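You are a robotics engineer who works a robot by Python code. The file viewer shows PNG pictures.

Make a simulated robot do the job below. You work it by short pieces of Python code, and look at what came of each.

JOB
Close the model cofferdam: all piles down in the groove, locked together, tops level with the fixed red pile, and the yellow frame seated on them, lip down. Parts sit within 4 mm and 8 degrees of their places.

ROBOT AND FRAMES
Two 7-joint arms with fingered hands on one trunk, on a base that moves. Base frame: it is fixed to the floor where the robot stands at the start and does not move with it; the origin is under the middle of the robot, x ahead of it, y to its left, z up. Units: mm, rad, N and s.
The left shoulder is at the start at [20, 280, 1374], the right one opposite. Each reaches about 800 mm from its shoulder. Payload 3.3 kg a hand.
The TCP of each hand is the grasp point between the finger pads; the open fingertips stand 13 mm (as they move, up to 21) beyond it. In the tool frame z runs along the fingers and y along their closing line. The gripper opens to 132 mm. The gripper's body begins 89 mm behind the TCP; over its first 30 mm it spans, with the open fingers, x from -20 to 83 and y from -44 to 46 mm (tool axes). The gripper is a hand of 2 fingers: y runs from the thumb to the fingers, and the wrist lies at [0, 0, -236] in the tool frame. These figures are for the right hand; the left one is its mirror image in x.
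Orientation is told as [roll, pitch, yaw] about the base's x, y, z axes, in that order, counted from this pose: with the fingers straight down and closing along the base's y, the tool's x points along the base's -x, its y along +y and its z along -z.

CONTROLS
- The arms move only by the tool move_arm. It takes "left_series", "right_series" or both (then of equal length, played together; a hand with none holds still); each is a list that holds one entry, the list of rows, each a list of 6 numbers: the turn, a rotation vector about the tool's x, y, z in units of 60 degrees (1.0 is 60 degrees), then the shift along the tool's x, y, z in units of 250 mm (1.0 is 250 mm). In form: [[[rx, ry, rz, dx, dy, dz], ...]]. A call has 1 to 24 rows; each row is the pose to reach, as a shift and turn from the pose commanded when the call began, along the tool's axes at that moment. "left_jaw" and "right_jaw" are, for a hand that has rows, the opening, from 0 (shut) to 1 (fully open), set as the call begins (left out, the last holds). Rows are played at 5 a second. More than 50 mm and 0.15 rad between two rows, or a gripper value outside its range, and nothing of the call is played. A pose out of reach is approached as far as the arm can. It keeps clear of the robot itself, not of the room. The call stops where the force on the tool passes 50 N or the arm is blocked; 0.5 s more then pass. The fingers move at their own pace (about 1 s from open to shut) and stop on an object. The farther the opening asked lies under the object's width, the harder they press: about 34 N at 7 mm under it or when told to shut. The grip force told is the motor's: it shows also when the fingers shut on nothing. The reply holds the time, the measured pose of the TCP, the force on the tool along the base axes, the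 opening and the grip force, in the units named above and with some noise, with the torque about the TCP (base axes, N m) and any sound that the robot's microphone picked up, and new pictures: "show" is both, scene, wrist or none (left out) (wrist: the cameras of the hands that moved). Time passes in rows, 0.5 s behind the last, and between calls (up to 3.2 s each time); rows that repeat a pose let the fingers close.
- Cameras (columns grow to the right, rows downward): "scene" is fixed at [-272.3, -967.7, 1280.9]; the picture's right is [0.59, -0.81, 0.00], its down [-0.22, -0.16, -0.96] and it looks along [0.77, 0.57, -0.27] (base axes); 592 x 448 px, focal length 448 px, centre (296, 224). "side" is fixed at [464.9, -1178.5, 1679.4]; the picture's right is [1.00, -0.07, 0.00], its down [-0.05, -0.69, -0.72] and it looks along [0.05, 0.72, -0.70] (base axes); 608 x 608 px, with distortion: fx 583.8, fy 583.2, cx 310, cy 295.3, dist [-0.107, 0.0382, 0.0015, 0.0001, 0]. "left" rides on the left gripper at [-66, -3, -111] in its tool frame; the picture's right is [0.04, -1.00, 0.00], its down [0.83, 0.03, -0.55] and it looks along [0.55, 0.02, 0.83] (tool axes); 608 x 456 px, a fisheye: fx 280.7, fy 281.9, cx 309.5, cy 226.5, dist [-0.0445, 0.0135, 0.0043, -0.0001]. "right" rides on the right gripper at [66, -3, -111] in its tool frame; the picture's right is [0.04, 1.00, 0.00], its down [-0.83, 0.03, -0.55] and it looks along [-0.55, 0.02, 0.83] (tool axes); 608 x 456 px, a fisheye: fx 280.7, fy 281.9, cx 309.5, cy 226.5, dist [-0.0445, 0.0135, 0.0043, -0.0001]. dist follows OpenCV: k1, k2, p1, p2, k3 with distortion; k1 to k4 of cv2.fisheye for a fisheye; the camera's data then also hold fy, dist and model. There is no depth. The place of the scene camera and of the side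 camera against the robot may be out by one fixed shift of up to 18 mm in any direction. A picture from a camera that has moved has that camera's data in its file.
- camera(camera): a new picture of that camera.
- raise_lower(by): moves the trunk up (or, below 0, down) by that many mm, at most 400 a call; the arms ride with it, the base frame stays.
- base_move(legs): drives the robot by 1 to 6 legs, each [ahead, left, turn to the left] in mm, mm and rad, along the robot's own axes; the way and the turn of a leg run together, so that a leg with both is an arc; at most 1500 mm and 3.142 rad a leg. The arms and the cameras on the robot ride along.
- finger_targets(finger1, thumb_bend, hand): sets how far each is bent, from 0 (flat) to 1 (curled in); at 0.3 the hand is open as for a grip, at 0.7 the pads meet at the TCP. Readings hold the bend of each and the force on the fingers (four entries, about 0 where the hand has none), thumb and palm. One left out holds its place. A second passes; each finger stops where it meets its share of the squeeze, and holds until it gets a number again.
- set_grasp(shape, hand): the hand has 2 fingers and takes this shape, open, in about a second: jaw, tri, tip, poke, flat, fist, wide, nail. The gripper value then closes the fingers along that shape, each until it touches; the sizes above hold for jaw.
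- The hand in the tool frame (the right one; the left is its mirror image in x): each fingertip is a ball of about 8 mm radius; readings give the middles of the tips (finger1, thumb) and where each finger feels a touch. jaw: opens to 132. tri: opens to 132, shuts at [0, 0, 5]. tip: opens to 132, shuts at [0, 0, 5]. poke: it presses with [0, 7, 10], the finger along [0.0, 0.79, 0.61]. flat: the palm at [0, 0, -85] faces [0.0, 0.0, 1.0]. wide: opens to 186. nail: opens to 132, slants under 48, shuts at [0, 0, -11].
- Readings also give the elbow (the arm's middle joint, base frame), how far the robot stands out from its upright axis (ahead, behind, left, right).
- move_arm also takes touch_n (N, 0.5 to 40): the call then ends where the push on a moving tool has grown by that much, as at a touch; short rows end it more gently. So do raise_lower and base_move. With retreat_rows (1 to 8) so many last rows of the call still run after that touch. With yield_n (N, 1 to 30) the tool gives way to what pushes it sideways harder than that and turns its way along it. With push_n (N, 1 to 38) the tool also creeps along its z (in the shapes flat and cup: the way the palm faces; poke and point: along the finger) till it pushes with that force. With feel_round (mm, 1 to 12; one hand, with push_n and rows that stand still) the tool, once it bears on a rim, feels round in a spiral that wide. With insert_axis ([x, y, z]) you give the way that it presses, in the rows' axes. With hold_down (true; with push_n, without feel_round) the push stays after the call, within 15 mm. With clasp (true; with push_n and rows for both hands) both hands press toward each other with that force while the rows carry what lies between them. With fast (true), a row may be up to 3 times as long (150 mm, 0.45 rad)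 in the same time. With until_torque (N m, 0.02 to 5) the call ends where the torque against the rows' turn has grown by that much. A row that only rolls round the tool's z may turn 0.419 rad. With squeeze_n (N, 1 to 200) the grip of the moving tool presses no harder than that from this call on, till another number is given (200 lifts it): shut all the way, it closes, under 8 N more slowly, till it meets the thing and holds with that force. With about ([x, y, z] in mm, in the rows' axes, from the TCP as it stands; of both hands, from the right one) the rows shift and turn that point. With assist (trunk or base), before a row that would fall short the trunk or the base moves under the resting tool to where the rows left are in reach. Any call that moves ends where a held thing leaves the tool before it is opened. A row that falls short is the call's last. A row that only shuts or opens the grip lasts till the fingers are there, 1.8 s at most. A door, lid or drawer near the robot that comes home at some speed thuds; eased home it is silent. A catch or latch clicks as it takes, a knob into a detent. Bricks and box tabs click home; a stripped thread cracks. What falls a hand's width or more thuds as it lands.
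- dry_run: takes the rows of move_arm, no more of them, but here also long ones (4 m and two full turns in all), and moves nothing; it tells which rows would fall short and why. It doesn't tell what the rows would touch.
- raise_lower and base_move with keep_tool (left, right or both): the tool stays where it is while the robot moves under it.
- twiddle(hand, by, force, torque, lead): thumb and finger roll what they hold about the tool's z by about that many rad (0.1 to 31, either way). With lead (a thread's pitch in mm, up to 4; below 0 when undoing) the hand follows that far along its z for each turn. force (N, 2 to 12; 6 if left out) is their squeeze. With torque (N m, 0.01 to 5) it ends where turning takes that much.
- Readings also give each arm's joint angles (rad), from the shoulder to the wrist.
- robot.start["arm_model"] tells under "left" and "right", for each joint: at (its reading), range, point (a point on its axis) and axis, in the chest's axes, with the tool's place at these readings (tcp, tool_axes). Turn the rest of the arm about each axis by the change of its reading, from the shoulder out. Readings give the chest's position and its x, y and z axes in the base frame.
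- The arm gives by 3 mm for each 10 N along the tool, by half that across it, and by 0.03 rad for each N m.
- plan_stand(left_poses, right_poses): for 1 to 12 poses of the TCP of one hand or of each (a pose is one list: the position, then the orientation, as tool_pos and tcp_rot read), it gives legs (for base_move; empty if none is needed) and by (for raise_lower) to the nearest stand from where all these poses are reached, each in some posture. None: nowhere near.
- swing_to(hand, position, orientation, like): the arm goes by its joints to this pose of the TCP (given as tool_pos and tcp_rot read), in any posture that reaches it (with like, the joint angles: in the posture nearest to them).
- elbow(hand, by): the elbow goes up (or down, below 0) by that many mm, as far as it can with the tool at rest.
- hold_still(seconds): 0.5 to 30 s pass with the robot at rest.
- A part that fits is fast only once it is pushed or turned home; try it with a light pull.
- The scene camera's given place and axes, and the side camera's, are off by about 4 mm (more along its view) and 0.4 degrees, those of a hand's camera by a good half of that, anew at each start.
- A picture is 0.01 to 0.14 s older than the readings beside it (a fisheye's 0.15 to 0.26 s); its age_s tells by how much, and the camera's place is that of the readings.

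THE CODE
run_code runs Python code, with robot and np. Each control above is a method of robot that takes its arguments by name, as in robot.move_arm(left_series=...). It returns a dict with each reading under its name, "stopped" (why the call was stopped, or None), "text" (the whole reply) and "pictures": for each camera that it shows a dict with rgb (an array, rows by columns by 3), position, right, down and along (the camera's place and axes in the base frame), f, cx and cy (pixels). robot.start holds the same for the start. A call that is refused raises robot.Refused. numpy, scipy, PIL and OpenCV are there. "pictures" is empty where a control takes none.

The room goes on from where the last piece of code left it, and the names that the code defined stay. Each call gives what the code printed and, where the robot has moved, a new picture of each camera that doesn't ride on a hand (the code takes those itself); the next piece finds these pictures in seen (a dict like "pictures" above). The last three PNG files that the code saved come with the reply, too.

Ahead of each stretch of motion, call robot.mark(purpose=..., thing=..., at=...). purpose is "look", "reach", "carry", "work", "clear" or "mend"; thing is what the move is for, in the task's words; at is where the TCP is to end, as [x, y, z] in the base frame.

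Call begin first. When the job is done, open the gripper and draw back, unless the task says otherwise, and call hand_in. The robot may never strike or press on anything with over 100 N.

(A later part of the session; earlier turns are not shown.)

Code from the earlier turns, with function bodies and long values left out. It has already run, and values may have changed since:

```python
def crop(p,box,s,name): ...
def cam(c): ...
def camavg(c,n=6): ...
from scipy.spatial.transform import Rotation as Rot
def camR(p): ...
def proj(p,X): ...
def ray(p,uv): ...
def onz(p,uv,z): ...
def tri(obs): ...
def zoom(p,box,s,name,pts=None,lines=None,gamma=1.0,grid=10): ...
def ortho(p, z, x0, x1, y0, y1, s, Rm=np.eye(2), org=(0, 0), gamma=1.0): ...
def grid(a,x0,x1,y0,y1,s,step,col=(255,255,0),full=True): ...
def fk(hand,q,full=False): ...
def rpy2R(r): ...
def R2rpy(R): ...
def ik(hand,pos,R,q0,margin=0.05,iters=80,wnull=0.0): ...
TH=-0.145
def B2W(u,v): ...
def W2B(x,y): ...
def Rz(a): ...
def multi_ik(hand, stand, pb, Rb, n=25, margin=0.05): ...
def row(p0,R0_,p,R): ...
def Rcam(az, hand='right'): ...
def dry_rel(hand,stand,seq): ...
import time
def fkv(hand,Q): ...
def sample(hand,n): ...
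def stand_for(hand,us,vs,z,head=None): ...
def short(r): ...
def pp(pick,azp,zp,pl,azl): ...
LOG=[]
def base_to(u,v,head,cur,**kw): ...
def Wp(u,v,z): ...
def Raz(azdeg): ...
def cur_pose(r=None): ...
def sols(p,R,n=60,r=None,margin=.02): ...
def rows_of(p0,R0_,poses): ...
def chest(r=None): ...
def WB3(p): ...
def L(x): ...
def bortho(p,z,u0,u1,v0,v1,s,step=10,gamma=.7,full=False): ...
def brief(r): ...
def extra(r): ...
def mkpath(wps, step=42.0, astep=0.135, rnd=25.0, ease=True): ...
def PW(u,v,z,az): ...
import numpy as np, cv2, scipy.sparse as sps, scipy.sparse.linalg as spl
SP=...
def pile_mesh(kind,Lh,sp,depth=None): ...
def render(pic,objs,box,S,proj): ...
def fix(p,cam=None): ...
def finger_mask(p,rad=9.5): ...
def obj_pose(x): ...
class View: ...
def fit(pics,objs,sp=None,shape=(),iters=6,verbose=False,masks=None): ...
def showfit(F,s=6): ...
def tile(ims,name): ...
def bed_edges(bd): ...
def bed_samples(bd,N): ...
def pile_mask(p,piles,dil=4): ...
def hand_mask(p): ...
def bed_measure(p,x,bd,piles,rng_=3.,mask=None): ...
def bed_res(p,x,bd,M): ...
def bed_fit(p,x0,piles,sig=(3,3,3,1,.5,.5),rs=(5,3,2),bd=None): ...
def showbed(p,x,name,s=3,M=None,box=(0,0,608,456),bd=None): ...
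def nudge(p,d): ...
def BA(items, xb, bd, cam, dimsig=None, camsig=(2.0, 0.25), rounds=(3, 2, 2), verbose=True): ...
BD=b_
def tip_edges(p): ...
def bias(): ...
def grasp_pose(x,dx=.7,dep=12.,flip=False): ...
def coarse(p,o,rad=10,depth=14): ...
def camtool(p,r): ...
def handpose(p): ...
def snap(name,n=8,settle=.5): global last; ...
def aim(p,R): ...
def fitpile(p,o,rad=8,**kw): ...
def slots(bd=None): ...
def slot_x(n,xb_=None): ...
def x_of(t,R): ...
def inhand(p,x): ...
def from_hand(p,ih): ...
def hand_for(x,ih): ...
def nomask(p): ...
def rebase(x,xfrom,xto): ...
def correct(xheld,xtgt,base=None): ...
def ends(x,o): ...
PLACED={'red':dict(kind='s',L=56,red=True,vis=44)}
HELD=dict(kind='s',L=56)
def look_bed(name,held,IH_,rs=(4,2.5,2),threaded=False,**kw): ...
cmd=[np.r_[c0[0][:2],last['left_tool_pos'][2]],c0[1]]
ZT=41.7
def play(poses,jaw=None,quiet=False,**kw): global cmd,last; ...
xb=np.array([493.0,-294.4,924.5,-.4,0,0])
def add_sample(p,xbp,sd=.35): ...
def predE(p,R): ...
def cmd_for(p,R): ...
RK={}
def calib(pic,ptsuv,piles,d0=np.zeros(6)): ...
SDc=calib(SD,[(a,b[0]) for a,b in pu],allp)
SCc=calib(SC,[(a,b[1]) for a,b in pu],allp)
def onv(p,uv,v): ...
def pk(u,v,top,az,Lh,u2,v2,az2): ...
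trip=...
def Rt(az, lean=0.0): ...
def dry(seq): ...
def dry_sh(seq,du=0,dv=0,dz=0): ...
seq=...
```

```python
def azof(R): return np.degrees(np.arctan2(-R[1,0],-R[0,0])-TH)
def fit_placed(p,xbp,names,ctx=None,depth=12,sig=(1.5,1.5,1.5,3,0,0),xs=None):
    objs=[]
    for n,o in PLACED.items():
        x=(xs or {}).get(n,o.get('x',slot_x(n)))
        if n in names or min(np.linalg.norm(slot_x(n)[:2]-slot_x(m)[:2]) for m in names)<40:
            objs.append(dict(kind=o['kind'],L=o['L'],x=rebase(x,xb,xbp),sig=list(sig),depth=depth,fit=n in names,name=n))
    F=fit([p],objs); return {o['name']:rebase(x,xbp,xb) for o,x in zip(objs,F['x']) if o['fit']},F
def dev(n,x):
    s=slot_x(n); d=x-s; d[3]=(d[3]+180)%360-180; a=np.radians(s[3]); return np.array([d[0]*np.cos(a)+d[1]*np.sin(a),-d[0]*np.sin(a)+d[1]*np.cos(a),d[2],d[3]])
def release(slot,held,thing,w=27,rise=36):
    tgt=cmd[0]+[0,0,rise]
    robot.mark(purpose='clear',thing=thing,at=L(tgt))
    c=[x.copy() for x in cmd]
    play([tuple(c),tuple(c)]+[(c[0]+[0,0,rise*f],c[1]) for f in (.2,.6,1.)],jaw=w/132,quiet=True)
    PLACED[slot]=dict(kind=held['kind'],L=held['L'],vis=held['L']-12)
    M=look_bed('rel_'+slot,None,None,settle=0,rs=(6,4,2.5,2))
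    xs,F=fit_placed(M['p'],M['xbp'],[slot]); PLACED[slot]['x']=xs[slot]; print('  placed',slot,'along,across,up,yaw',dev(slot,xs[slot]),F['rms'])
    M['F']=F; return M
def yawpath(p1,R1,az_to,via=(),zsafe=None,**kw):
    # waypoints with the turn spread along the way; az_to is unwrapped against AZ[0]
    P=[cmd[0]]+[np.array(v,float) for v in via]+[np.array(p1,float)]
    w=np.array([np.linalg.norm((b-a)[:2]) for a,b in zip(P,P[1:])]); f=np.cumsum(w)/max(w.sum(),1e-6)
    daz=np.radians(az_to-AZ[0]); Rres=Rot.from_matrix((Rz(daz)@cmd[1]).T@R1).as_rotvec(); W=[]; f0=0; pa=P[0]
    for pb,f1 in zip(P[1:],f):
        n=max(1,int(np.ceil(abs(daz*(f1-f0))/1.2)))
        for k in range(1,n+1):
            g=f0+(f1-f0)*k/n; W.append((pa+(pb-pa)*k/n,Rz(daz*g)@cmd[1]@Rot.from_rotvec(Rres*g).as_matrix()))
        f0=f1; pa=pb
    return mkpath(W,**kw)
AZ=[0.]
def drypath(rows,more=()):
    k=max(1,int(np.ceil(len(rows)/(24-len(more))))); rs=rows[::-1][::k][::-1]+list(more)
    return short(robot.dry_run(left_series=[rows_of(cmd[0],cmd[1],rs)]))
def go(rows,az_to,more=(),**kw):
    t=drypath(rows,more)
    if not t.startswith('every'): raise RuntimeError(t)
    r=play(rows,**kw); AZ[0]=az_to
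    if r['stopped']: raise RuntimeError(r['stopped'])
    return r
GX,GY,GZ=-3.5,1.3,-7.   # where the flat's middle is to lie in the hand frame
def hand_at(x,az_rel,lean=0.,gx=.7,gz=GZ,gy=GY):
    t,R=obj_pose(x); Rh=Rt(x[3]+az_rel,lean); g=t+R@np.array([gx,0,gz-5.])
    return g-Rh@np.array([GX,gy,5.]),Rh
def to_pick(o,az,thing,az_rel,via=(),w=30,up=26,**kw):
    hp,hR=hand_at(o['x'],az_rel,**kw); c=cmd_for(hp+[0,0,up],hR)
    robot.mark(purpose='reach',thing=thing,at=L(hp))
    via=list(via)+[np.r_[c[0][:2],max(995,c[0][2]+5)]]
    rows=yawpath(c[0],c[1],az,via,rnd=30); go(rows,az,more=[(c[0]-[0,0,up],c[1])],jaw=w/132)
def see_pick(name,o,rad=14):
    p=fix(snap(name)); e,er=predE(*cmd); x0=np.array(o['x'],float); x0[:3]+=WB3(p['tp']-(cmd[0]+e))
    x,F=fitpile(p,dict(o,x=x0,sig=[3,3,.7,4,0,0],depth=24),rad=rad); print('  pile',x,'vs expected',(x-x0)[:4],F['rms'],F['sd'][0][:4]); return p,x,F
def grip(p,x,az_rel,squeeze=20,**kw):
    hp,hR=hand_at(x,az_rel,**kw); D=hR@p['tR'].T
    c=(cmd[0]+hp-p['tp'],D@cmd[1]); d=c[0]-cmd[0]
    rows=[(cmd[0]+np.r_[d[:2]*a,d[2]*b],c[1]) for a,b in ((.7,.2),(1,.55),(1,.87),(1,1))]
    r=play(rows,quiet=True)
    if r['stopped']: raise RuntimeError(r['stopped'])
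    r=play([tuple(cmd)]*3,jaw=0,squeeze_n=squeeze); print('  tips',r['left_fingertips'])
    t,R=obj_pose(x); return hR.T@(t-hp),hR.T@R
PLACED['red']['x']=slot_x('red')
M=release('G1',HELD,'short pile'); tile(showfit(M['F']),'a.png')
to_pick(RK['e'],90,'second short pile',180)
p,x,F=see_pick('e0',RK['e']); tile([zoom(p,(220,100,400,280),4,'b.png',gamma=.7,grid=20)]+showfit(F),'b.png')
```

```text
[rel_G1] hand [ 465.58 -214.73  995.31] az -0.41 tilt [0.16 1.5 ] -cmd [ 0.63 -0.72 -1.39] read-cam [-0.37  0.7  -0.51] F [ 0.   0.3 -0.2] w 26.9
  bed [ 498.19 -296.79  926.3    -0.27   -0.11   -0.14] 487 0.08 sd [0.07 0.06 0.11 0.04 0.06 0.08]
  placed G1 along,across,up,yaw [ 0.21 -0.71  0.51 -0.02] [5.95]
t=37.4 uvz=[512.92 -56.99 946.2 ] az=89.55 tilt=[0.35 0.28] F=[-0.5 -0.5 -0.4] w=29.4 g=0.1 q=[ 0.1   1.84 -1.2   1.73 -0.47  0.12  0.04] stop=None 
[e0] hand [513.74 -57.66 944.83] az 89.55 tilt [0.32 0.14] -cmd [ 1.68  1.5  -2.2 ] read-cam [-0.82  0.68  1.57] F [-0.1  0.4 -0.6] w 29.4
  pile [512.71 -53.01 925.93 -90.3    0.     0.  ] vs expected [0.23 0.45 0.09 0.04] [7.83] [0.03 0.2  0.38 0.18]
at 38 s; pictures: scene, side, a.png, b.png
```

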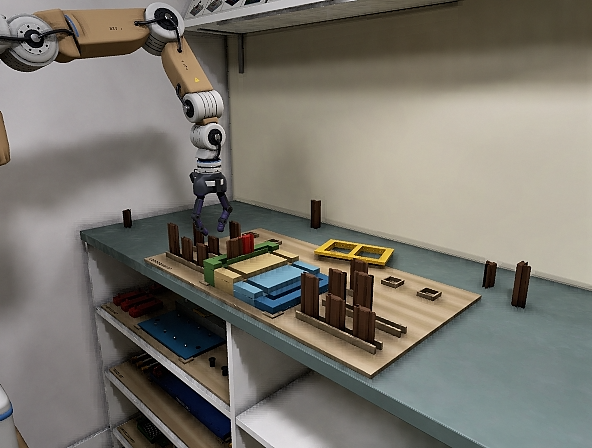

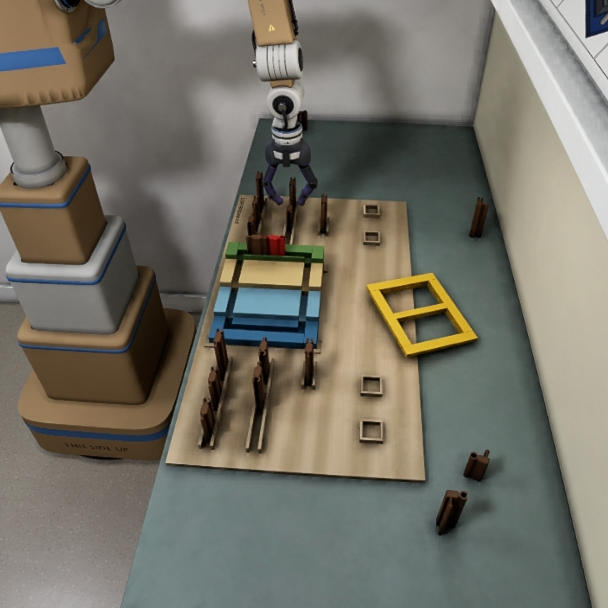

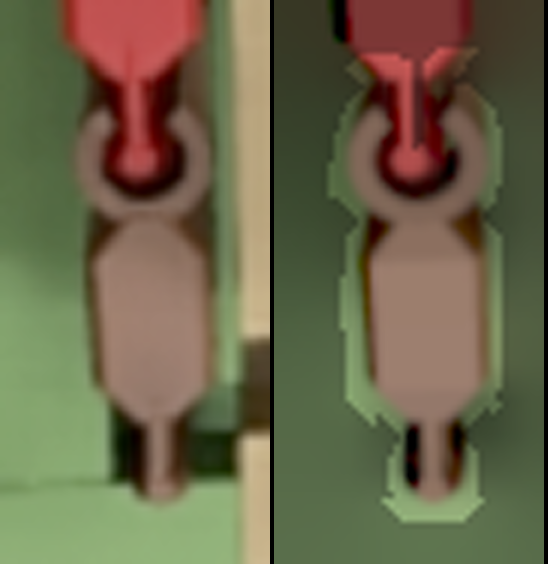

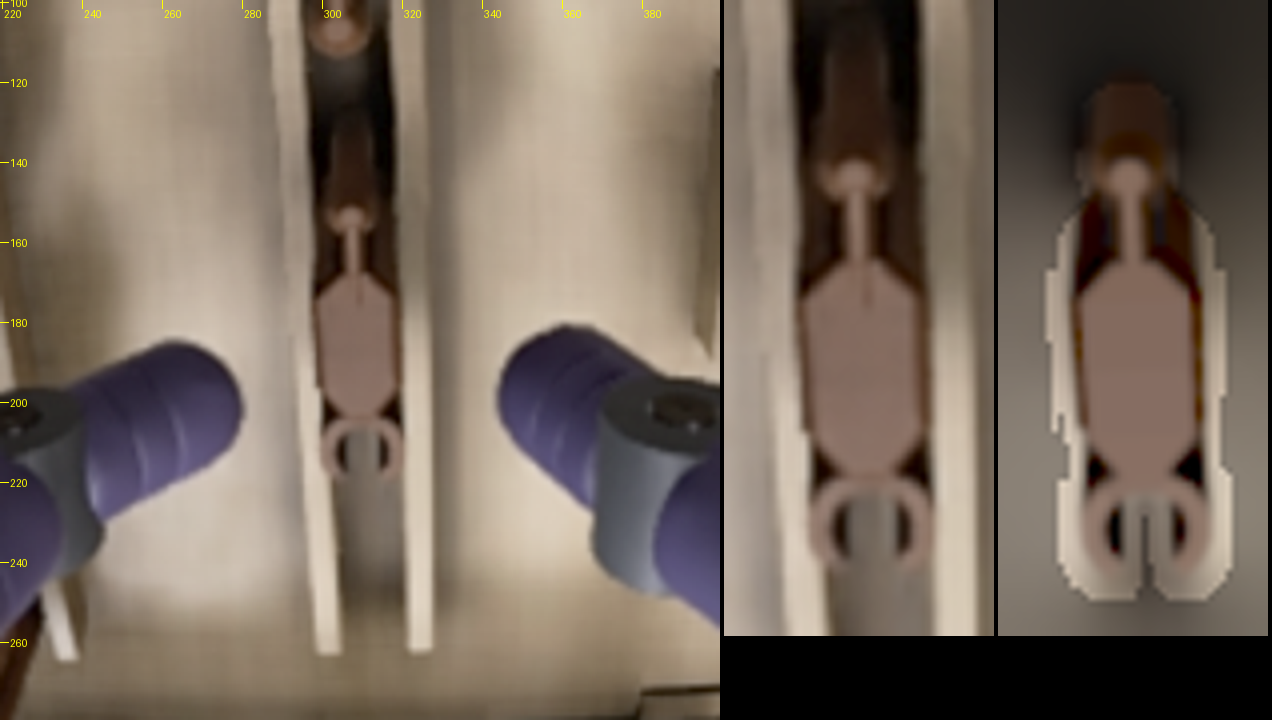

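```python
def look_bed(name,held,IH_,rs=(5,3,2),threaded=False,sample=True,hsig=(.7,.7,.4,1.5,1.5,1.5),crad=0,**kw):
    p=fix(snap(name,**kw)); e,er=predE(*cmd); x0=xb.copy(); x0[:3]+=WB3(p['tp']-(cmd[0]+e))
    piles=[dict(o,x=rebase(o['x'],xb,x0)) for n,o in PLACED.items()]; xh=None
    if held:
        o=dict(held,x=from_hand(p,IH_),sig=list(hsig))
        if threaded: o.update(sig=[.7,.7,.7,1.5,0,0],depth=8)
        elif crad:
            o['x'],e_=coarse(nomask(p),o,crad); F0=fit([nomask(p)],[dict(o,depth=20)]); o['x']=F0['x'][0]
            F0=fit([nomask(p)],[dict(o,depth=45)]); o['x']=F0['x'][0]
        xh,Fh=fitpile(nomask(p),o,rad=0,iters=8); piles.append(dict(held,x=xh))
    B_=bed_fit(p,x0,piles,sig=(3,3,3,1,.5,.5),rs=rs); out=dict(p=p,B=B_,xbp=B_['x'])
    print('  bed',B_['x'],'off guess',(B_['x']-x0)[:3],B_['n'],'%.2f'%B_['mad'],'sd',B_['sd'][:3])
    if sample and kw.get('settle',1) and not threaded and B_['mad']<.2: add_sample(p,B_['x'])
    if held:
        out.update(xh=rebase(xh,B_['x'],xb),Fh=Fh,IH=inhand(p,xh)); print('  held',out['xh'],Fh['rms'],'inhand',out['IH'][0],'sd',Fh['sd'][0])
    return out
def carry(slot,az,held,IH_,thing,via=(),gap=6.):
    xs_=slot_x(slot); hp,hR=hand_for(xs_+[0,0,held['L']+gap,0,0,0],IH_); c=cmd_for(hp,hR)
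    robot.mark(purpose='carry',thing=thing,at=L(hand_for(xs_,IH_)[0]))
    z=c[0][2]+7; via=[np.r_[cmd[0][:2],z]]+[np.r_[B2W(*v[:2]),v[2] if len(v)>2 else z] for v in via]
    rows=yawpath(c[0],c[1],az,via,rnd=32); go(rows,az,more=[(c[0]-[0,0,held['L']+gap],c[1])])
def joint_err(M,slot,held,nbrs):
    E=ends(M['xh'],held); out=[]
    for n,side in nbrs:
        N=ends(M.get('nb',{}).get(n,PLACED[n]['x']),PLACED[n]); out.append((E['bb']-N['st']) if side=='b' else (E['sb']-N['bt']))
    return out
HELD=dict(kind='s',L=56)
IH=grip(p,x,180)
carry('G2',180,HELD,IH,'second short pile')
M=look_bed('e1',HELD,IH,hsig=(1.5,1.5,.7,3,3,3),crad=6,rs=(8,5,3,2))
M['nb'],Fn=fit_placed(M['p'],M['xbp'],['red','G1']); print({n:dev(n,x) for n,x in M['nb'].items()},joint_err(M,'G2',HELD,[('red','b')]))
tile([zoom(M['p'],(260,40,370,260),4,'b.png',gamma=.6,grid=20)]+showfit(M['Fh'])+showfit(Fn),'b.png')
```

```text
t=40.7 uvz=[512.19 -58.91 920.  ] az=89.50 tilt=[-0.11  0.17] F=[-0.4 -0.4 -0.7] w=8.6 g=19.9 q=[ 0.09  1.76 -1.21  1.66 -0.45  0.11  0.01] stop=None 
  tips [[-0.9, 12.5, 6.0], [-0.8, -9.6, 3.9]]
t=44.4 uvz=[ 526.63 -210.41 1021.3 ] az=179.39 tilt=[-0.29 -0.11] F=[ 0.1  0.  -0.1] w=8.6 g=20.6 q=[-0.76  1.82  0.21  1.35 -1.05  0.3   1.54] stop=None 
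[e1] hand [ 527.55 -208.75 1020.69] az 179.38 tilt [-0.01 -0.18] -cmd [-0.09  0.65 -1.01] read-cam [-0.79 -1.85  0.71] F [-0.6  1.1 -0.9] w 8.6
  bed [ 490.45 -294.9   925.01   -0.43   -0.16    0.05] off guess [ 1.18 -1.52  1.01] 526 0.08 sd [0.08 0.07 0.13]
  held [ 525.98 -209.73 1027.01   -0.58    1.7     0.15] [8.75] inhand [-3.97  1.28 -6.55] sd [0.15 0.03 0.23 0.12 0.09 0.23]
{'red': array([-0.05, -0.24,  0.34, -0.1 ]), 'G1': array([ 0.05, -0.71,  0.56,  0.17])} [array([-1.01,  3.28,  4.53])]
at 45 s; pictures: scene, side, b.png
```

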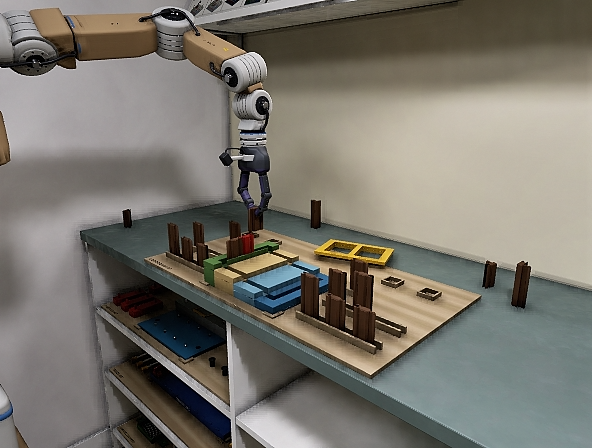

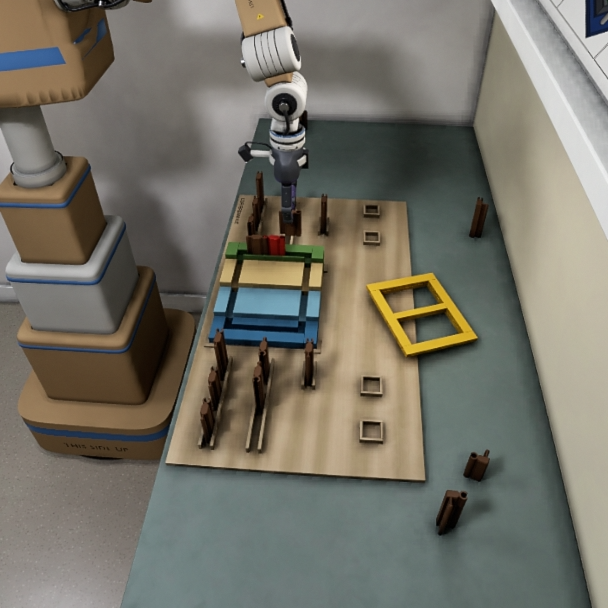

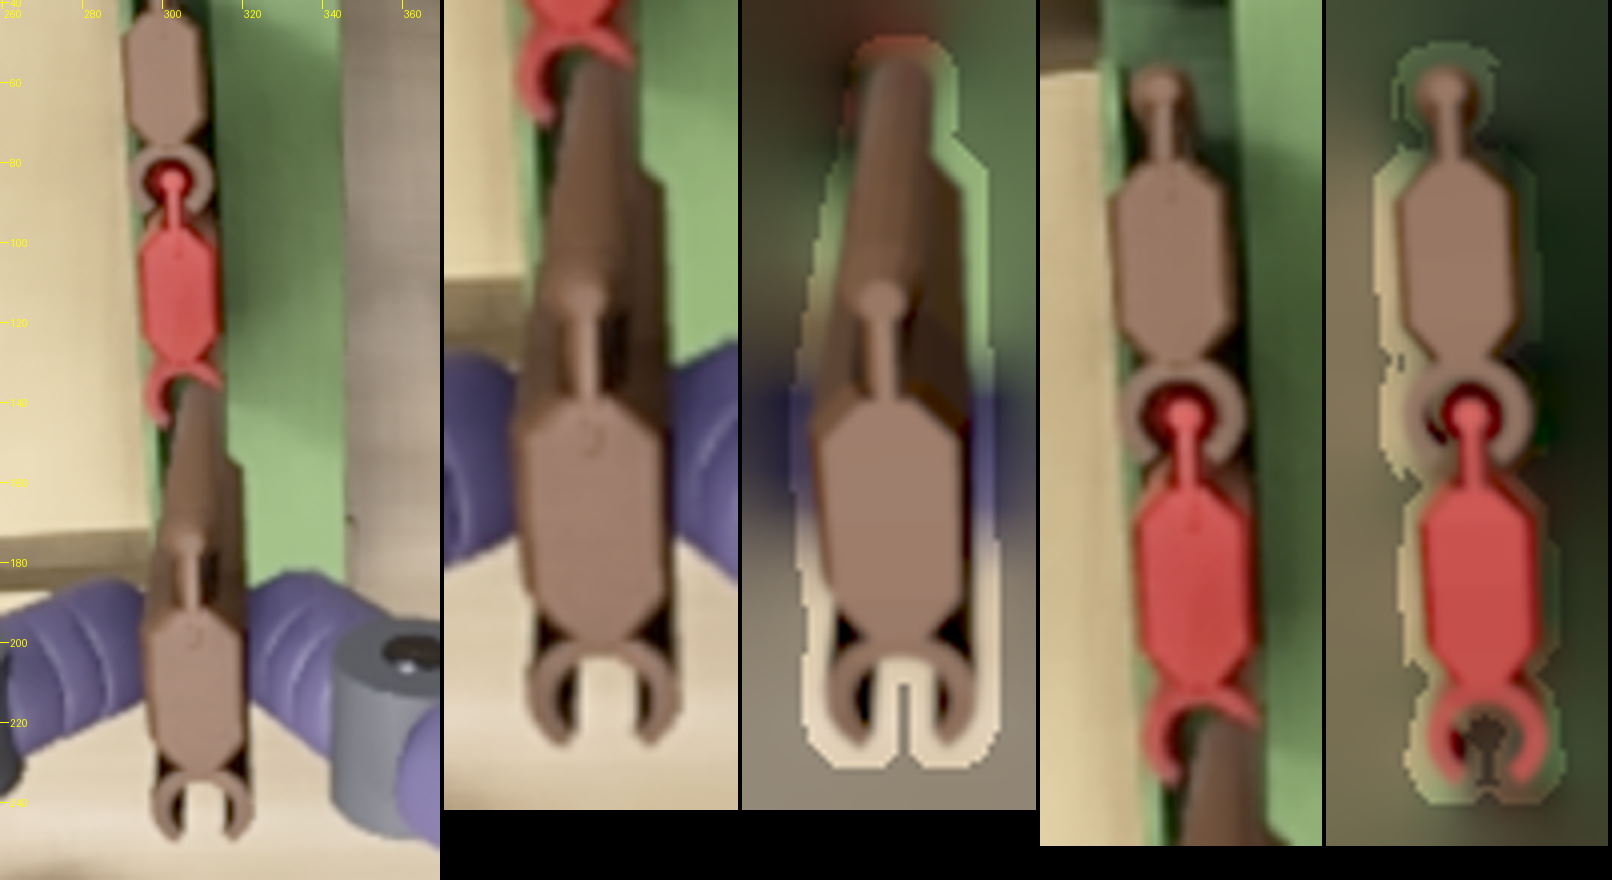

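```python
def sil(p,o,dil=2):
    t,R=obj_pose(o['x']); Q,K=pile_mesh(o['kind'],o['L'],SP); m=np.zeros(p['rgb'].shape[:2],np.uint8)
    for q in proj(p,(Q@R.T+t).reshape(-1,3)).reshape(-1,4,2): cv2.fillConvexPoly(m,np.round(q*16).astype(np.int32),1,8,4)
    return cv2.dilate(m,np.ones((2*dil+1,)*2,np.uint8))>0
def fit_placed(p,xbp,names,depth=12,sig=(1.5,1.5,1.5,3,0,0),mask=None):
    objs=[]
    for n,o in PLACED.items():
        if n in names or min(np.linalg.norm(slot_x(n)[:2]-slot_x(m)[:2]) for m in names)<40:
            objs.append(dict(kind=o['kind'],L=o['L'],x=rebase(o.get('x',slot_x(n)),xb,xbp),sig=list(sig),depth=depth,fit=n in names,name=n))
    F=fit([p],objs,masks=None if mask is None else [mask]); return {o['name']:rebase(x,xbp,xb) for o,x in zip(objs,F['x']) if o['fit']},F
def nb_fit(M,held,names):
    m=sil(M['p'],dict(held,x=rebase(M['xh'],xb,M['xbp'])))
    M['nb'],M['Fn']=fit_placed(M['p'],M['xbp'],names,sig=(.7,.7,.3,1.5,0,0),mask=m); print('  neighbours',{n:dev(n,x) for n,x in M['nb'].items()},M['Fn']['rms'])
def target(M,slot,held,nbrs,k=.75):
    s=slot_x(slot); E=ends(s,held); d=[]
    for n,side in nbrs:
        N=ends(M.get('nb',{}).get(n,PLACED[n]['x']),PLACED[n]); d.append((N['st']-E['bt']) if side=='b' else (N['bt']-E['st']))
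    d=np.mean(d,0)[:2]; d=d*(k if len(nbrs)==1 else 1.); s[:2]+=np.clip(d,-1.,1.); return s
def adjust(M,tg,held,gap=3.):
    c=correct(M['xh'],tg+[0,0,held['L']+gap,0,0,0]); n=max(1,int(np.ceil(np.linalg.norm(c[0]-cmd[0])/6)))
    play([(cmd[0]+(c[0]-cmd[0])*(i+1)/n,c[1]) for i in range(n)],quiet=True)
nb_fit(M,HELD,['red']); tg=target(M,'G2',HELD,[('red','b')]); print(tg)
adjust(M,tg,HELD,3.5)
M=look_bed('e2',HELD,M['IH']); nb_fit(M,HELD,['red']); print(joint_err(M,'G2',HELD,[('red','b')]),M['xh']-tg)
tile([zoom(M['p'],(280,90,340,200),9,'b.png',gamma=.6,grid=20)]+showfit(M['Fh']),'b.png')
```

```text
neighbours {'red': array([ 0.03, -0.23,  0.06, -0.25])} [7.59]
[ 526.97 -211.26  966.2    -0.4     0.      0.  ]
[e2] hand [ 528.86 -208.5  1018.88] az 179.70 tilt [ 0.24 -1.65] -cmd [ 0.21  2.58 -1.52] read-cam [-0.08 -2.1  -0.88] F [-0.5  0.2 -0.2] w 7.9
  bed [ 490.72 -293.74  924.91   -0.41   -0.21    0.04] off guess [-0.12 -1.04  0.78] 524 0.07 sd [0.08 0.07 0.13]
  held [ 526.8  -210.35 1025.59   -0.3     0.08    0.25] [9.92] inhand [-4.21  1.03 -6.78] sd [0.14 0.04 0.23 0.11 0.11 0.26]
  neighbours {'red': array([ 0.08, -0.32,  0.04, -0.5 ])} [6.13]
[array([-0.44,  1.21,  3.43])] [-0.17  0.92 59.39  0.1   0.08  0.25]
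at 46 s; pictures: scene, side, b.png
```

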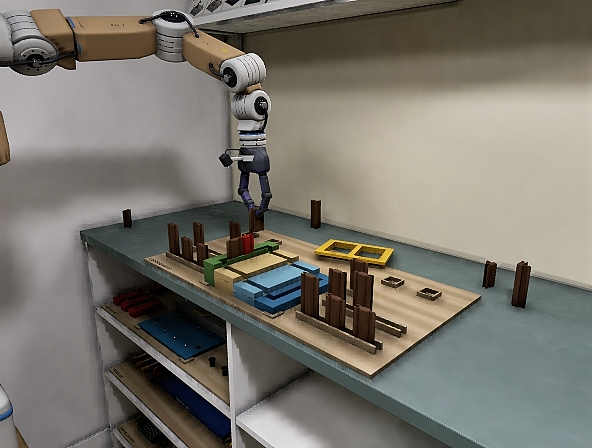

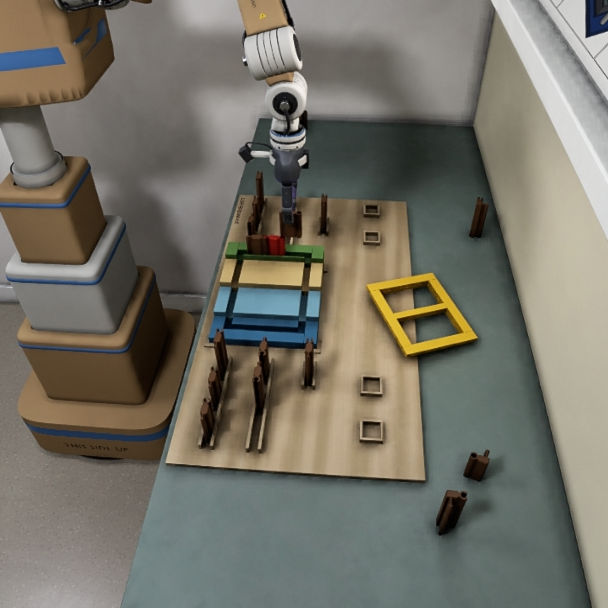

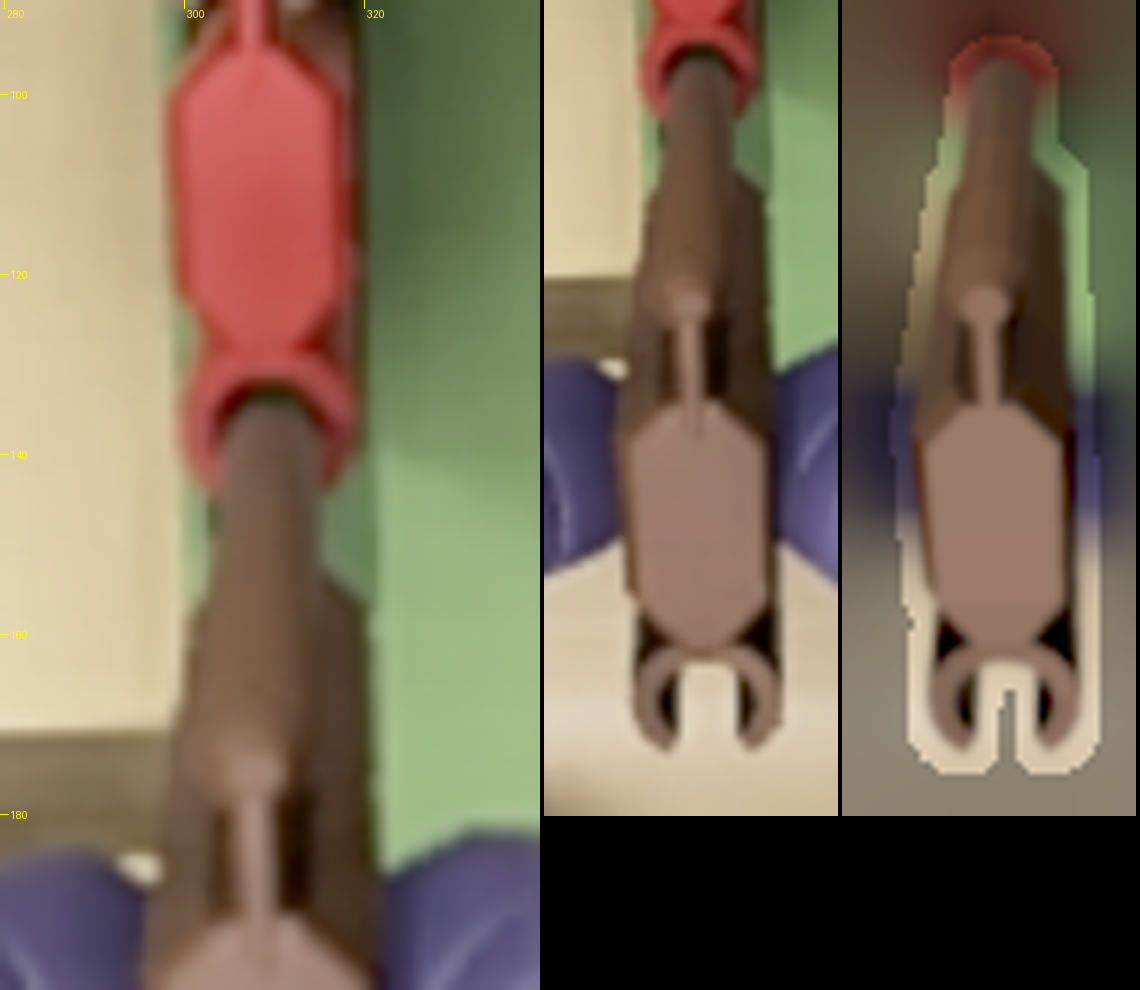

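```python
def circ(x,o,which,zoff,r):
    t,R=obj_pose(x); p2=SP['p']/2; c=np.array([p2,0,zoff]) if which=='s' else (np.array([-p2,0,zoff]) if o['kind']=='s' else np.array([0,-p2,zoff]))
    a=np.linspace(0,2*np.pi,40); return (c+np.c_[r*np.cos(a),r*np.sin(a),0*a])@R.T+t
p=M['p']; xh_=rebase(M['xh'],xb,M['xbp']); xr_=rebase(M['nb']['red'],xb,M['xbp'])
print(proj(p,circ(xh_,HELD,'b',-56,0))[0],proj(p,circ(xr_,HELD,'s',0,0))[0],M['Fh']['x'],xh_, WB3(p['position']),xr_)
a=zoom(p,(290,115,330,165),22,'b.png',gamma=.6,grid=5,lines=[circ(xh_,HELD,'b',-52.5,3.07),circ(xr_,HELD,'s',0,4.03),circ(xr_,HELD,'s',0,6.03)])
b=zoom(p,(290,115,330,165),22,'b.png',gamma=.6,grid=5); tile([a,b],'b.png')
```

```text
[310.59 137.81] [308.73 137.05] [array([ 524.62, -209.31, 1025.67,   -0.31,   -0.13,    0.3 ])] [ 524.62 -209.31 1025.67   -0.31   -0.13    0.3 ] [ 462.91 -203.14 1130.3 ] [ 491.43 -210.31  966.34   -0.9    -0.21    0.04]
at 46 s; pictures: b.png
```

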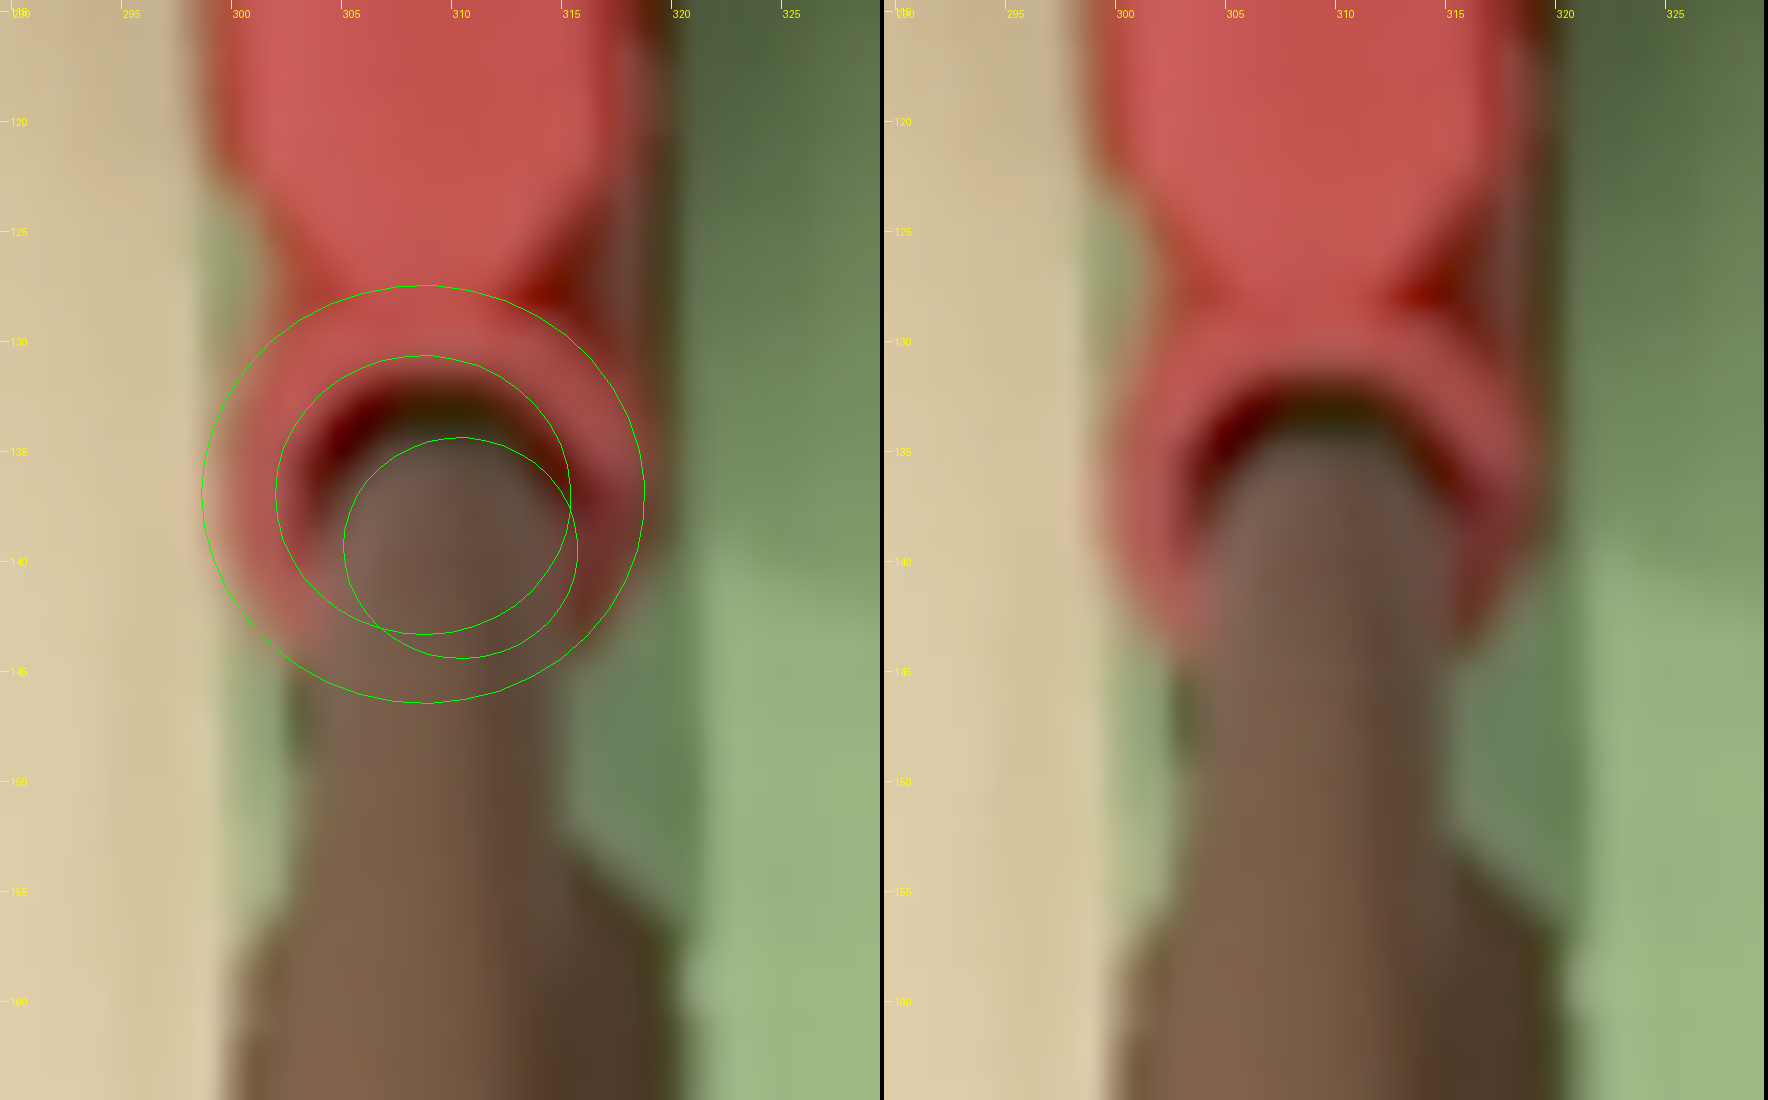

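```python
def bed_mesh(bd,cell=11.):
    A,B,g=bd['A'],bd['B'],bd['gw']; _,bs,ao=bed_edges(bd); GD=56-ZT; Q=[];K=[];LY=[]; fid=[0]
    def face(o,e1,e2,layer):
        o,e1,e2=map(np.array,(o,e1,e2)); n1=max(1,int(round(np.linalg.norm(e1)/cell))); n2=max(1,int(round(np.linalg.norm(e2)/cell))); fid[0]+=1
        if min(np.linalg.norm(e1),np.linalg.norm(e2))<.05: return
        for i in range(n1):
            for j in range(n2):
                Q.append([o+e1*a/n1+e2*b/n2 for a,b in ((i,j),(i+1,j),(i+1,j+1),(i,j+1))]); K.append((100+fid[0],i,j+1)); LY.append(layer)
    ac=[-ao,-A-g,-A+g,A-g,A+g,ao]; bc=sorted(bs+[B+g,B-g,-B+g,-B-g])
    def h(i,j):
        if not(0<=i<5 and 0<=j<len(bc)-1): return -53.
        a=(ac[i]+ac[i+1])/2; b=(bc[j]+bc[j+1])/2; k=sum(b<t for t in bs[1:4])
        gr=abs(a)<A+g and abs(b)<B+g and not(abs(a)<A-g and abs(b)<B-g); return -k*bd['dz']-(GD if gr else 0)
    for i in range(-1,5):
        for j in range(-1,len(bc)-1):
            z=h(i,j)
            if i>=0 and j>=0: face((ac[i],bc[j],z),(ac[i+1]-ac[i],0,0),(0,bc[j+1]-bc[j],0),z)
            if j>=0 and h(i+1,j)!=z:
                lo,hi=sorted((z,h(i+1,j))); e=bc[j+1]-bc[j]
                face((ac[i+1],bc[j],lo),(0,e,0),(0,0,hi-lo),hi-.1) if z>h(i+1,j) else face((ac[i+1],bc[j+1],lo),(0,-e,0),(0,0,hi-lo),hi-.1)
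            if i>=0 and h(i,j+1)!=z:
                lo,hi=sorted((z,h(i,j+1))); e=ac[i+1]-ac[i]
                face((ac[i+1],bc[j+1],lo),(-e,0,0),(0,0,hi-lo),hi-.1) if z>h(i,j+1) else face((ac[i],bc[j+1],lo),(e,0,0),(0,0,hi-lo),hi-.1)
    return np.array(Q),K,np.array(LY)
BM=bed_mesh(BD); print(BM[0].shape)
def render(pic,objs,box,S,proj):
    H=(box[3]-box[1])*S; W=(box[2]-box[0])*S; im=np.zeros((H,W),np.uint16); o=np.array(pic['position'],float)
    Q=np.concatenate([b['Q'] for b in objs]); lab=np.concatenate([b['lab'] for b in objs]); top=np.concatenate([b['top'] for b in objs])
    lay=np.concatenate([np.zeros(len(b['Q']))+b['layer'] for b in objs]); up=np.concatenate([np.tile(b['up'],(len(b['Q']),1)) for b in objs])
    c=Q.mean(1); N=np.cross(Q[:,2]-Q[:,0],Q[:,3]-Q[:,1]); w=o-c
    vis=(top|(np.einsum('ni,ni->n',N,w)>0))&((-w@np.array(pic['along']))>10)
    hd=np.linalg.norm(w-up*np.einsum('ni,ni->n',w,up)[:,None],axis=1)
    idx=np.nonzero(vis)[0]; idx=idx[np.lexsort((-hd[idx],top[idx],lay[idx]))]
    uv=proj(pic,Q[idx].reshape(-1,3)).reshape(-1,4,2)
    ins=(uv[:,:,0].max(1)>box[0]-1)&(uv[:,:,0].min(1)<box[2])&(uv[:,:,1].max(1)>box[1]-1)&(uv[:,:,1].min(1)<box[3]); uv=uv[ins]; idx=idx[ins]
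    P=np.round(((uv+.5-np.array(box[:2]))*S-.5)*16).astype(np.int32)
    for k,i in enumerate(idx): cv2.fillConvexPoly(im,P[k],int(lab[i]),8,4)
    return im
def _mesh(s,sp):
    s.M=[]
    for k,o in enumerate(s.meta):
        if o['kind']=='bed':
            Q,K,LY=BM; s.M.append((Q,np.array([s.labs.setdefault((k,)+t,len(s.labs)+1) for t in K]),np.zeros(len(K),bool))); continue
        Q,K=pile_mesh(o['kind'],o['L'],sp,o.get('depth'))
        s.M.append((Q,np.array([s.labs.setdefault((k,)+t,len(s.labs)+1) for t in K]),np.array([t[2]<0 for t in K])))
def _world(s,k,x):
    t,R=obj_pose(x); Q,lab,top=s.M[k]; o=s.meta[k]
    if o['kind']=='bed': lay=BM[2]-100
    elif o.get('placed'):
        zl=Q[:,:,2].min(1); lay=np.where(zl<-(o['L']-12),ZT-o['L']+(56-ZT)-100-.05,0.)   # the foot lies under the rim
    else: lay=o.get('layer',0)
    return dict(Q=Q@R.T+t,lab=lab,top=top,layer=lay,up=R[:,2])
View.mesh=_mesh; View.world=_world
def scene_fit(p,xbp,held=None,xh=None,names=(),near=None,hsig=(.7,.7,.4,1.5,1.5,1.5),sig=(.7,.7,.4,1.5,0,0),iters=8,verbose=False):
    objs=[dict(kind='bed',L=0,x=xbp,fit=False)]; near=list(near or [])+list(names)
    for n,o in PLACED.items():
        if n in names or min(np.linalg.norm(slot_x(n)[:2]-slot_x(m)[:2]) for m in near)<75:
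            objs.append(dict(kind=o['kind'],L=o['L'],x=rebase(o['x'],xb,xbp),sig=list(sig),placed=True,fit=n in names,name=n))
    if held: objs.append(dict(held,x=xh,sig=list(hsig),layer=5,name='held'))
    fm=finger_mask(p,8.)
    if held: fm&=~sil(p,dict(held,x=xh),4)
    F=fit([nomask(p)],objs,masks=[fm],iters=iters,verbose=verbose)
    return {o['name']:x for o,x in zip(objs,F['x']) if o.get('fit',True)},F
t=time.time(); xs,F=scene_fit(p,M['xbp'],HELD,xh_,['red'],['G2']); print(time.time()-t,F['rms'],F['sd'][-1])
xh2=rebase(xs['held'],M['xbp'],xb); xr2=rebase(xs['red'],M['xbp'],xb); print(xh2,dev('red',xr2),ends(xh2,HELD)['bb']-ends(xr2,HELD)['st'])
a=zoom(p,(290,115,330,165),18,'b.png',gamma=.6,grid=5,lines=[circ(xs['held'],HELD,'b',-52.5,3.07),circ(xs['red'],HELD,'s',0,4.03),circ(xs['red'],HELD,'s',0,6.03)])
tile([a]+showfit(F,5),'b.png')
```

```text
(783, 4, 3)
1.4410324096679688 [9.67] [0.13 0.03 0.2  0.11 0.12 0.27]
[ 526.68 -210.35 1025.72   -0.2    -0.21    0.06] [ 0.12 -0.26  0.09 -0.23] [-0.4   0.75  3.45]
at 46 s; pictures: b.png
```

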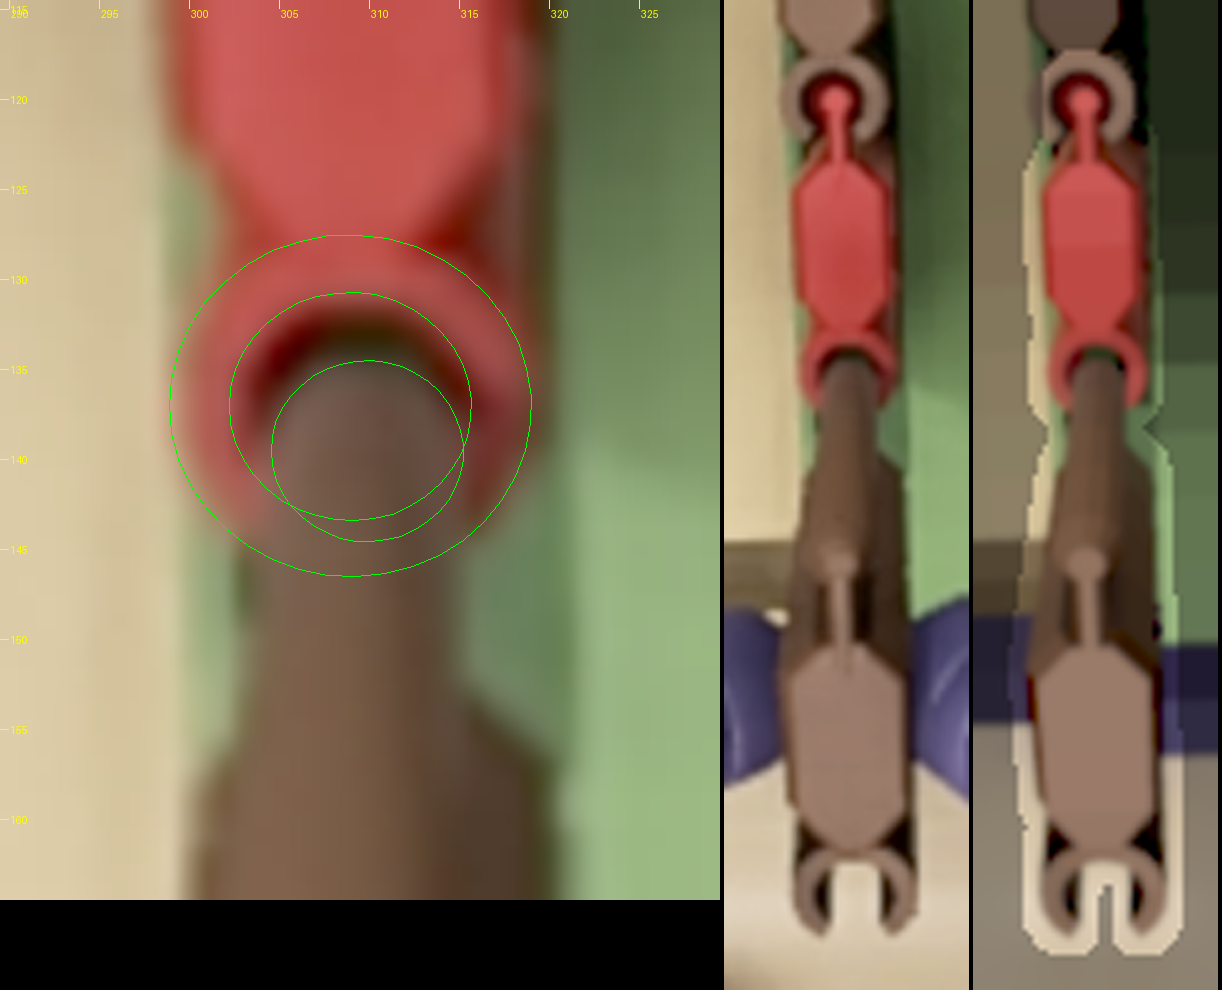

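```python
def refine(M,slot,held,nbrs,hsig=(.7,.7,.4,1.5,1.5,1.5),vis=True):
    names=[n for n,s in nbrs] if vis is True else list(vis or [])
    xs,F=scene_fit(M['p'],M['xbp'],held,rebase(M['xh'],xb,M['xbp']),names,[slot],hsig=hsig)
    M['xh']=rebase(xs['held'],M['xbp'],xb); M['IH']=inhand(M['p'],xs['held']); M['Fs']=F; M['nb']={n:rebase(xs[n],M['xbp'],xb) for n in names}
    M['tg']=target(M,slot,held,nbrs); d=M['xh']-M['tg']; d[3]=(d[3]+180)%360-180; d[2]-=held['L']; M['d']=d
    print('  refined: held-target',d,'joints',joint_err(M,slot,held,nbrs),'nb',{n:dev(n,x) for n,x in M['nb'].items()},F['rms'])
def insert(M,slot,held,thing,touch=3.,over=2.):
    tg=M['tg']; gap=M['xh'][2]-tg[2]-held['L']; c=correct(M['xh'],tg+[0,0,held['L']+gap,0,0,0]); tot=held['L']+gap
    robot.mark(purpose='carry',thing=thing,at=L(c[0]-[0,0,tot]))
    ds=[0.3,gap*.4,gap*.8,gap+1.5,gap+4.5,gap+9]; n=int(np.ceil((tot-7-ds[-1])/9)); ds+=list(np.linspace(ds[-1],tot-7,n+1)[1:])+[tot-3.5,tot-1.5,tot-.3,tot+.8,tot+over]
    r=play([(c[0]-[0,0,d],c[1]) for d in ds],touch_n=touch,quiet=True)
    print('  went %.1f of %.1f'%(c[0][2]-cmd[0][2],tot),r['left_contact_force'],(r['stopped'] or 'no touch')[:20])
    M2=look_bed('in_'+slot,held,M['IH'],threaded=True,settle=0); print('  seated dev',dev(slot,M2['xh'])); return M2
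refine(M,'G2',HELD,[('red','b')])
M2=insert(M,'G2',HELD,'second short pile')
zoom(M2['p'],(260,70,370,260),5,'b.png',gamma=.6,grid=20)
```

```text
refined: held-target [-0.35  0.93  3.52  0.2  -0.21  0.06] joints [array([-0.4 ,  0.75,  3.45])] nb {'red': array([ 0.12, -0.26,  0.09, -0.23])} [9.67]
t=50.7 uvz=[ 528.46 -212.57  959.4 ] az=179.56 tilt=[ 0.1  -1.49] F=[-0.9 -0.1  1.4] w=7.9 g=19.6 q=[-1.07  1.89  0.2   1.32 -0.69  0.34  1.69] stop=stopped in row 16 (left hand): the force on the tool changed by as much as was as 
  went 61.0 of 59.5 [-0.9, -0.1, 1.4] stopped in row 16 (l
[in_G2] hand [ 527.91 -210.93  958.08] az 179.63 tilt [ 0.24 -1.59] -cmd [-1.1   1.07 -1.32] read-cam [ 0.55 -1.65  1.32] F [-0.9 -0.1  1.4] w 7.9
  bed [ 490.07 -294.91  923.28   -0.46   -0.03    0.08] off guess [ 0.58 -0.37 -1.14] 416 0.08 sd [0.08 0.07 0.11]
  held [ 526.7  -211.21  965.96   -0.23   -0.33    0.02] [9.78] inhand [-3.95  1.02 -6.56] sd [0.17 0.04 0.28 0.13 0.   0.  ]
  seated dev [-0.37 -0.18 -0.24  0.17]
at 51 s; pictures: scene, side, b.png
```

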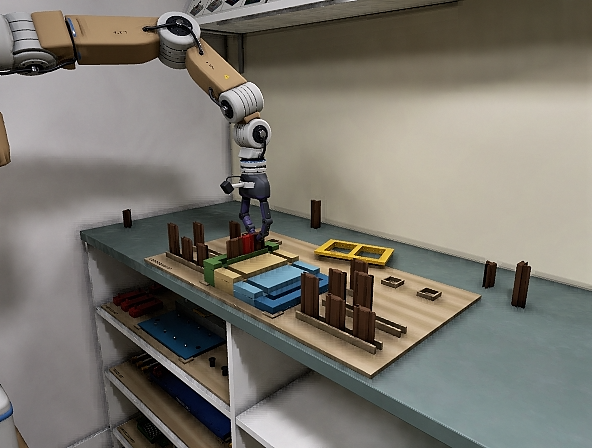

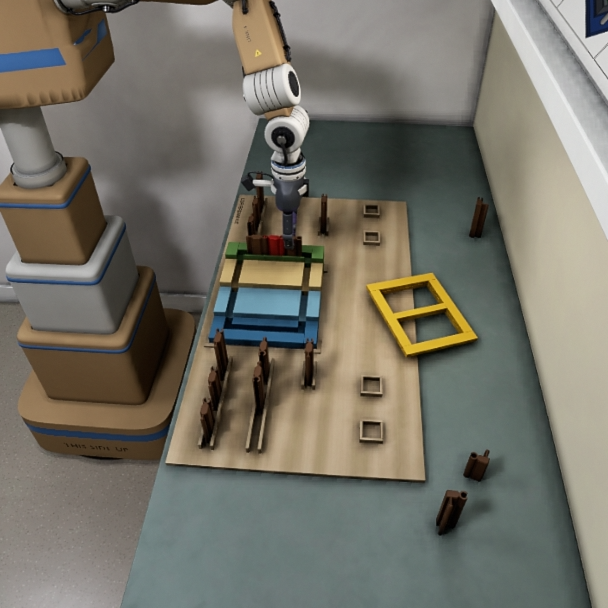

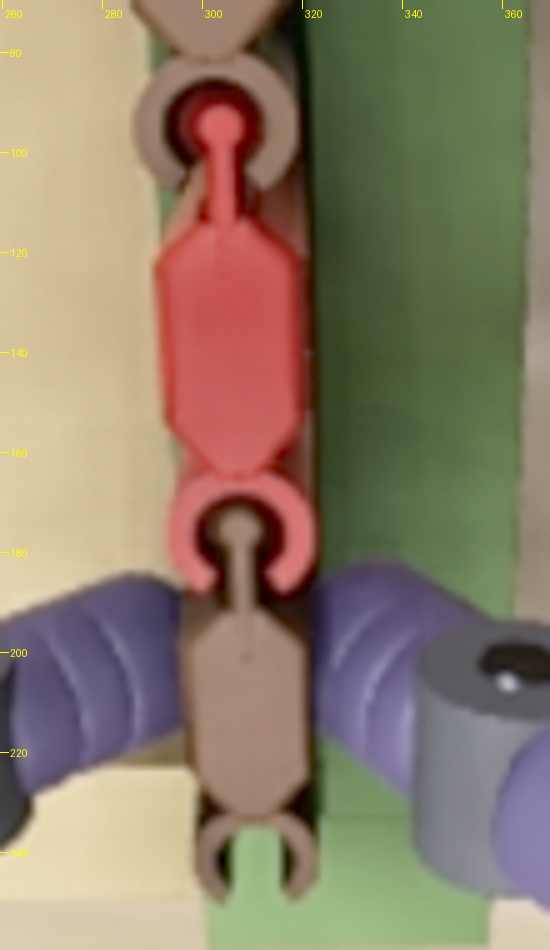

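```python
CN={}
for k,(u,v,Lh,y) in dict(cLeft=(490,403,56,15),cNear=(782,-712,92,-2),cNear2=(848,-637,56,168),cWall=(911,-52,92,95)).items():
    best=None
    for dy in (-15,0,15):
        o=dict(kind='c',L=Lh,x=[u,v,865+Lh,y+dy,0,0],sig=[5,5,2,15,0,0])
        F=fit([SDc,SCc],[o],iters=10); c=sum(F['rms'])
        if best is None or c<best[0]: best=(c,F)
    F=best[1]; CN[k]=dict(kind='c',L=Lh,x=F['x'][0]); CN[k]['F']=F; print(k,F['x'][0],F['rms'],F['sd'][0][:4])
tile(showfit(CN['cLeft']['F'],7)+showfit(CN['cNear2']['F'],5),'a.png'); tile(showfit(CN['cWall']['F'],5)+showfit(CN['cNear']['F'],5),'b.png')
for k in CN: CN[k].pop('F')
```

```text
cLeft [490.45 404.81 921.3    2.54   0.     0.  ] [4.6, 14.42] [0.41 0.91 0.57 2.43]
cNear [ 785.13 -712.08  952.88   -4.43    0.      0.  ] [2.52, 15.81] [0.25 0.23 0.41 1.09]
cNear2 [ 847.41 -638.14  917.63  159.76    0.      0.  ] [2.49, 15.55] [0.38 0.36 0.48 1.23]
cWall [911.39 -50.74 955.05  74.99   0.     0.  ] [1.48, 14.07] [0.74 0.83 0.76 2.36]
at 51 s; pictures: a.png, b.png
```

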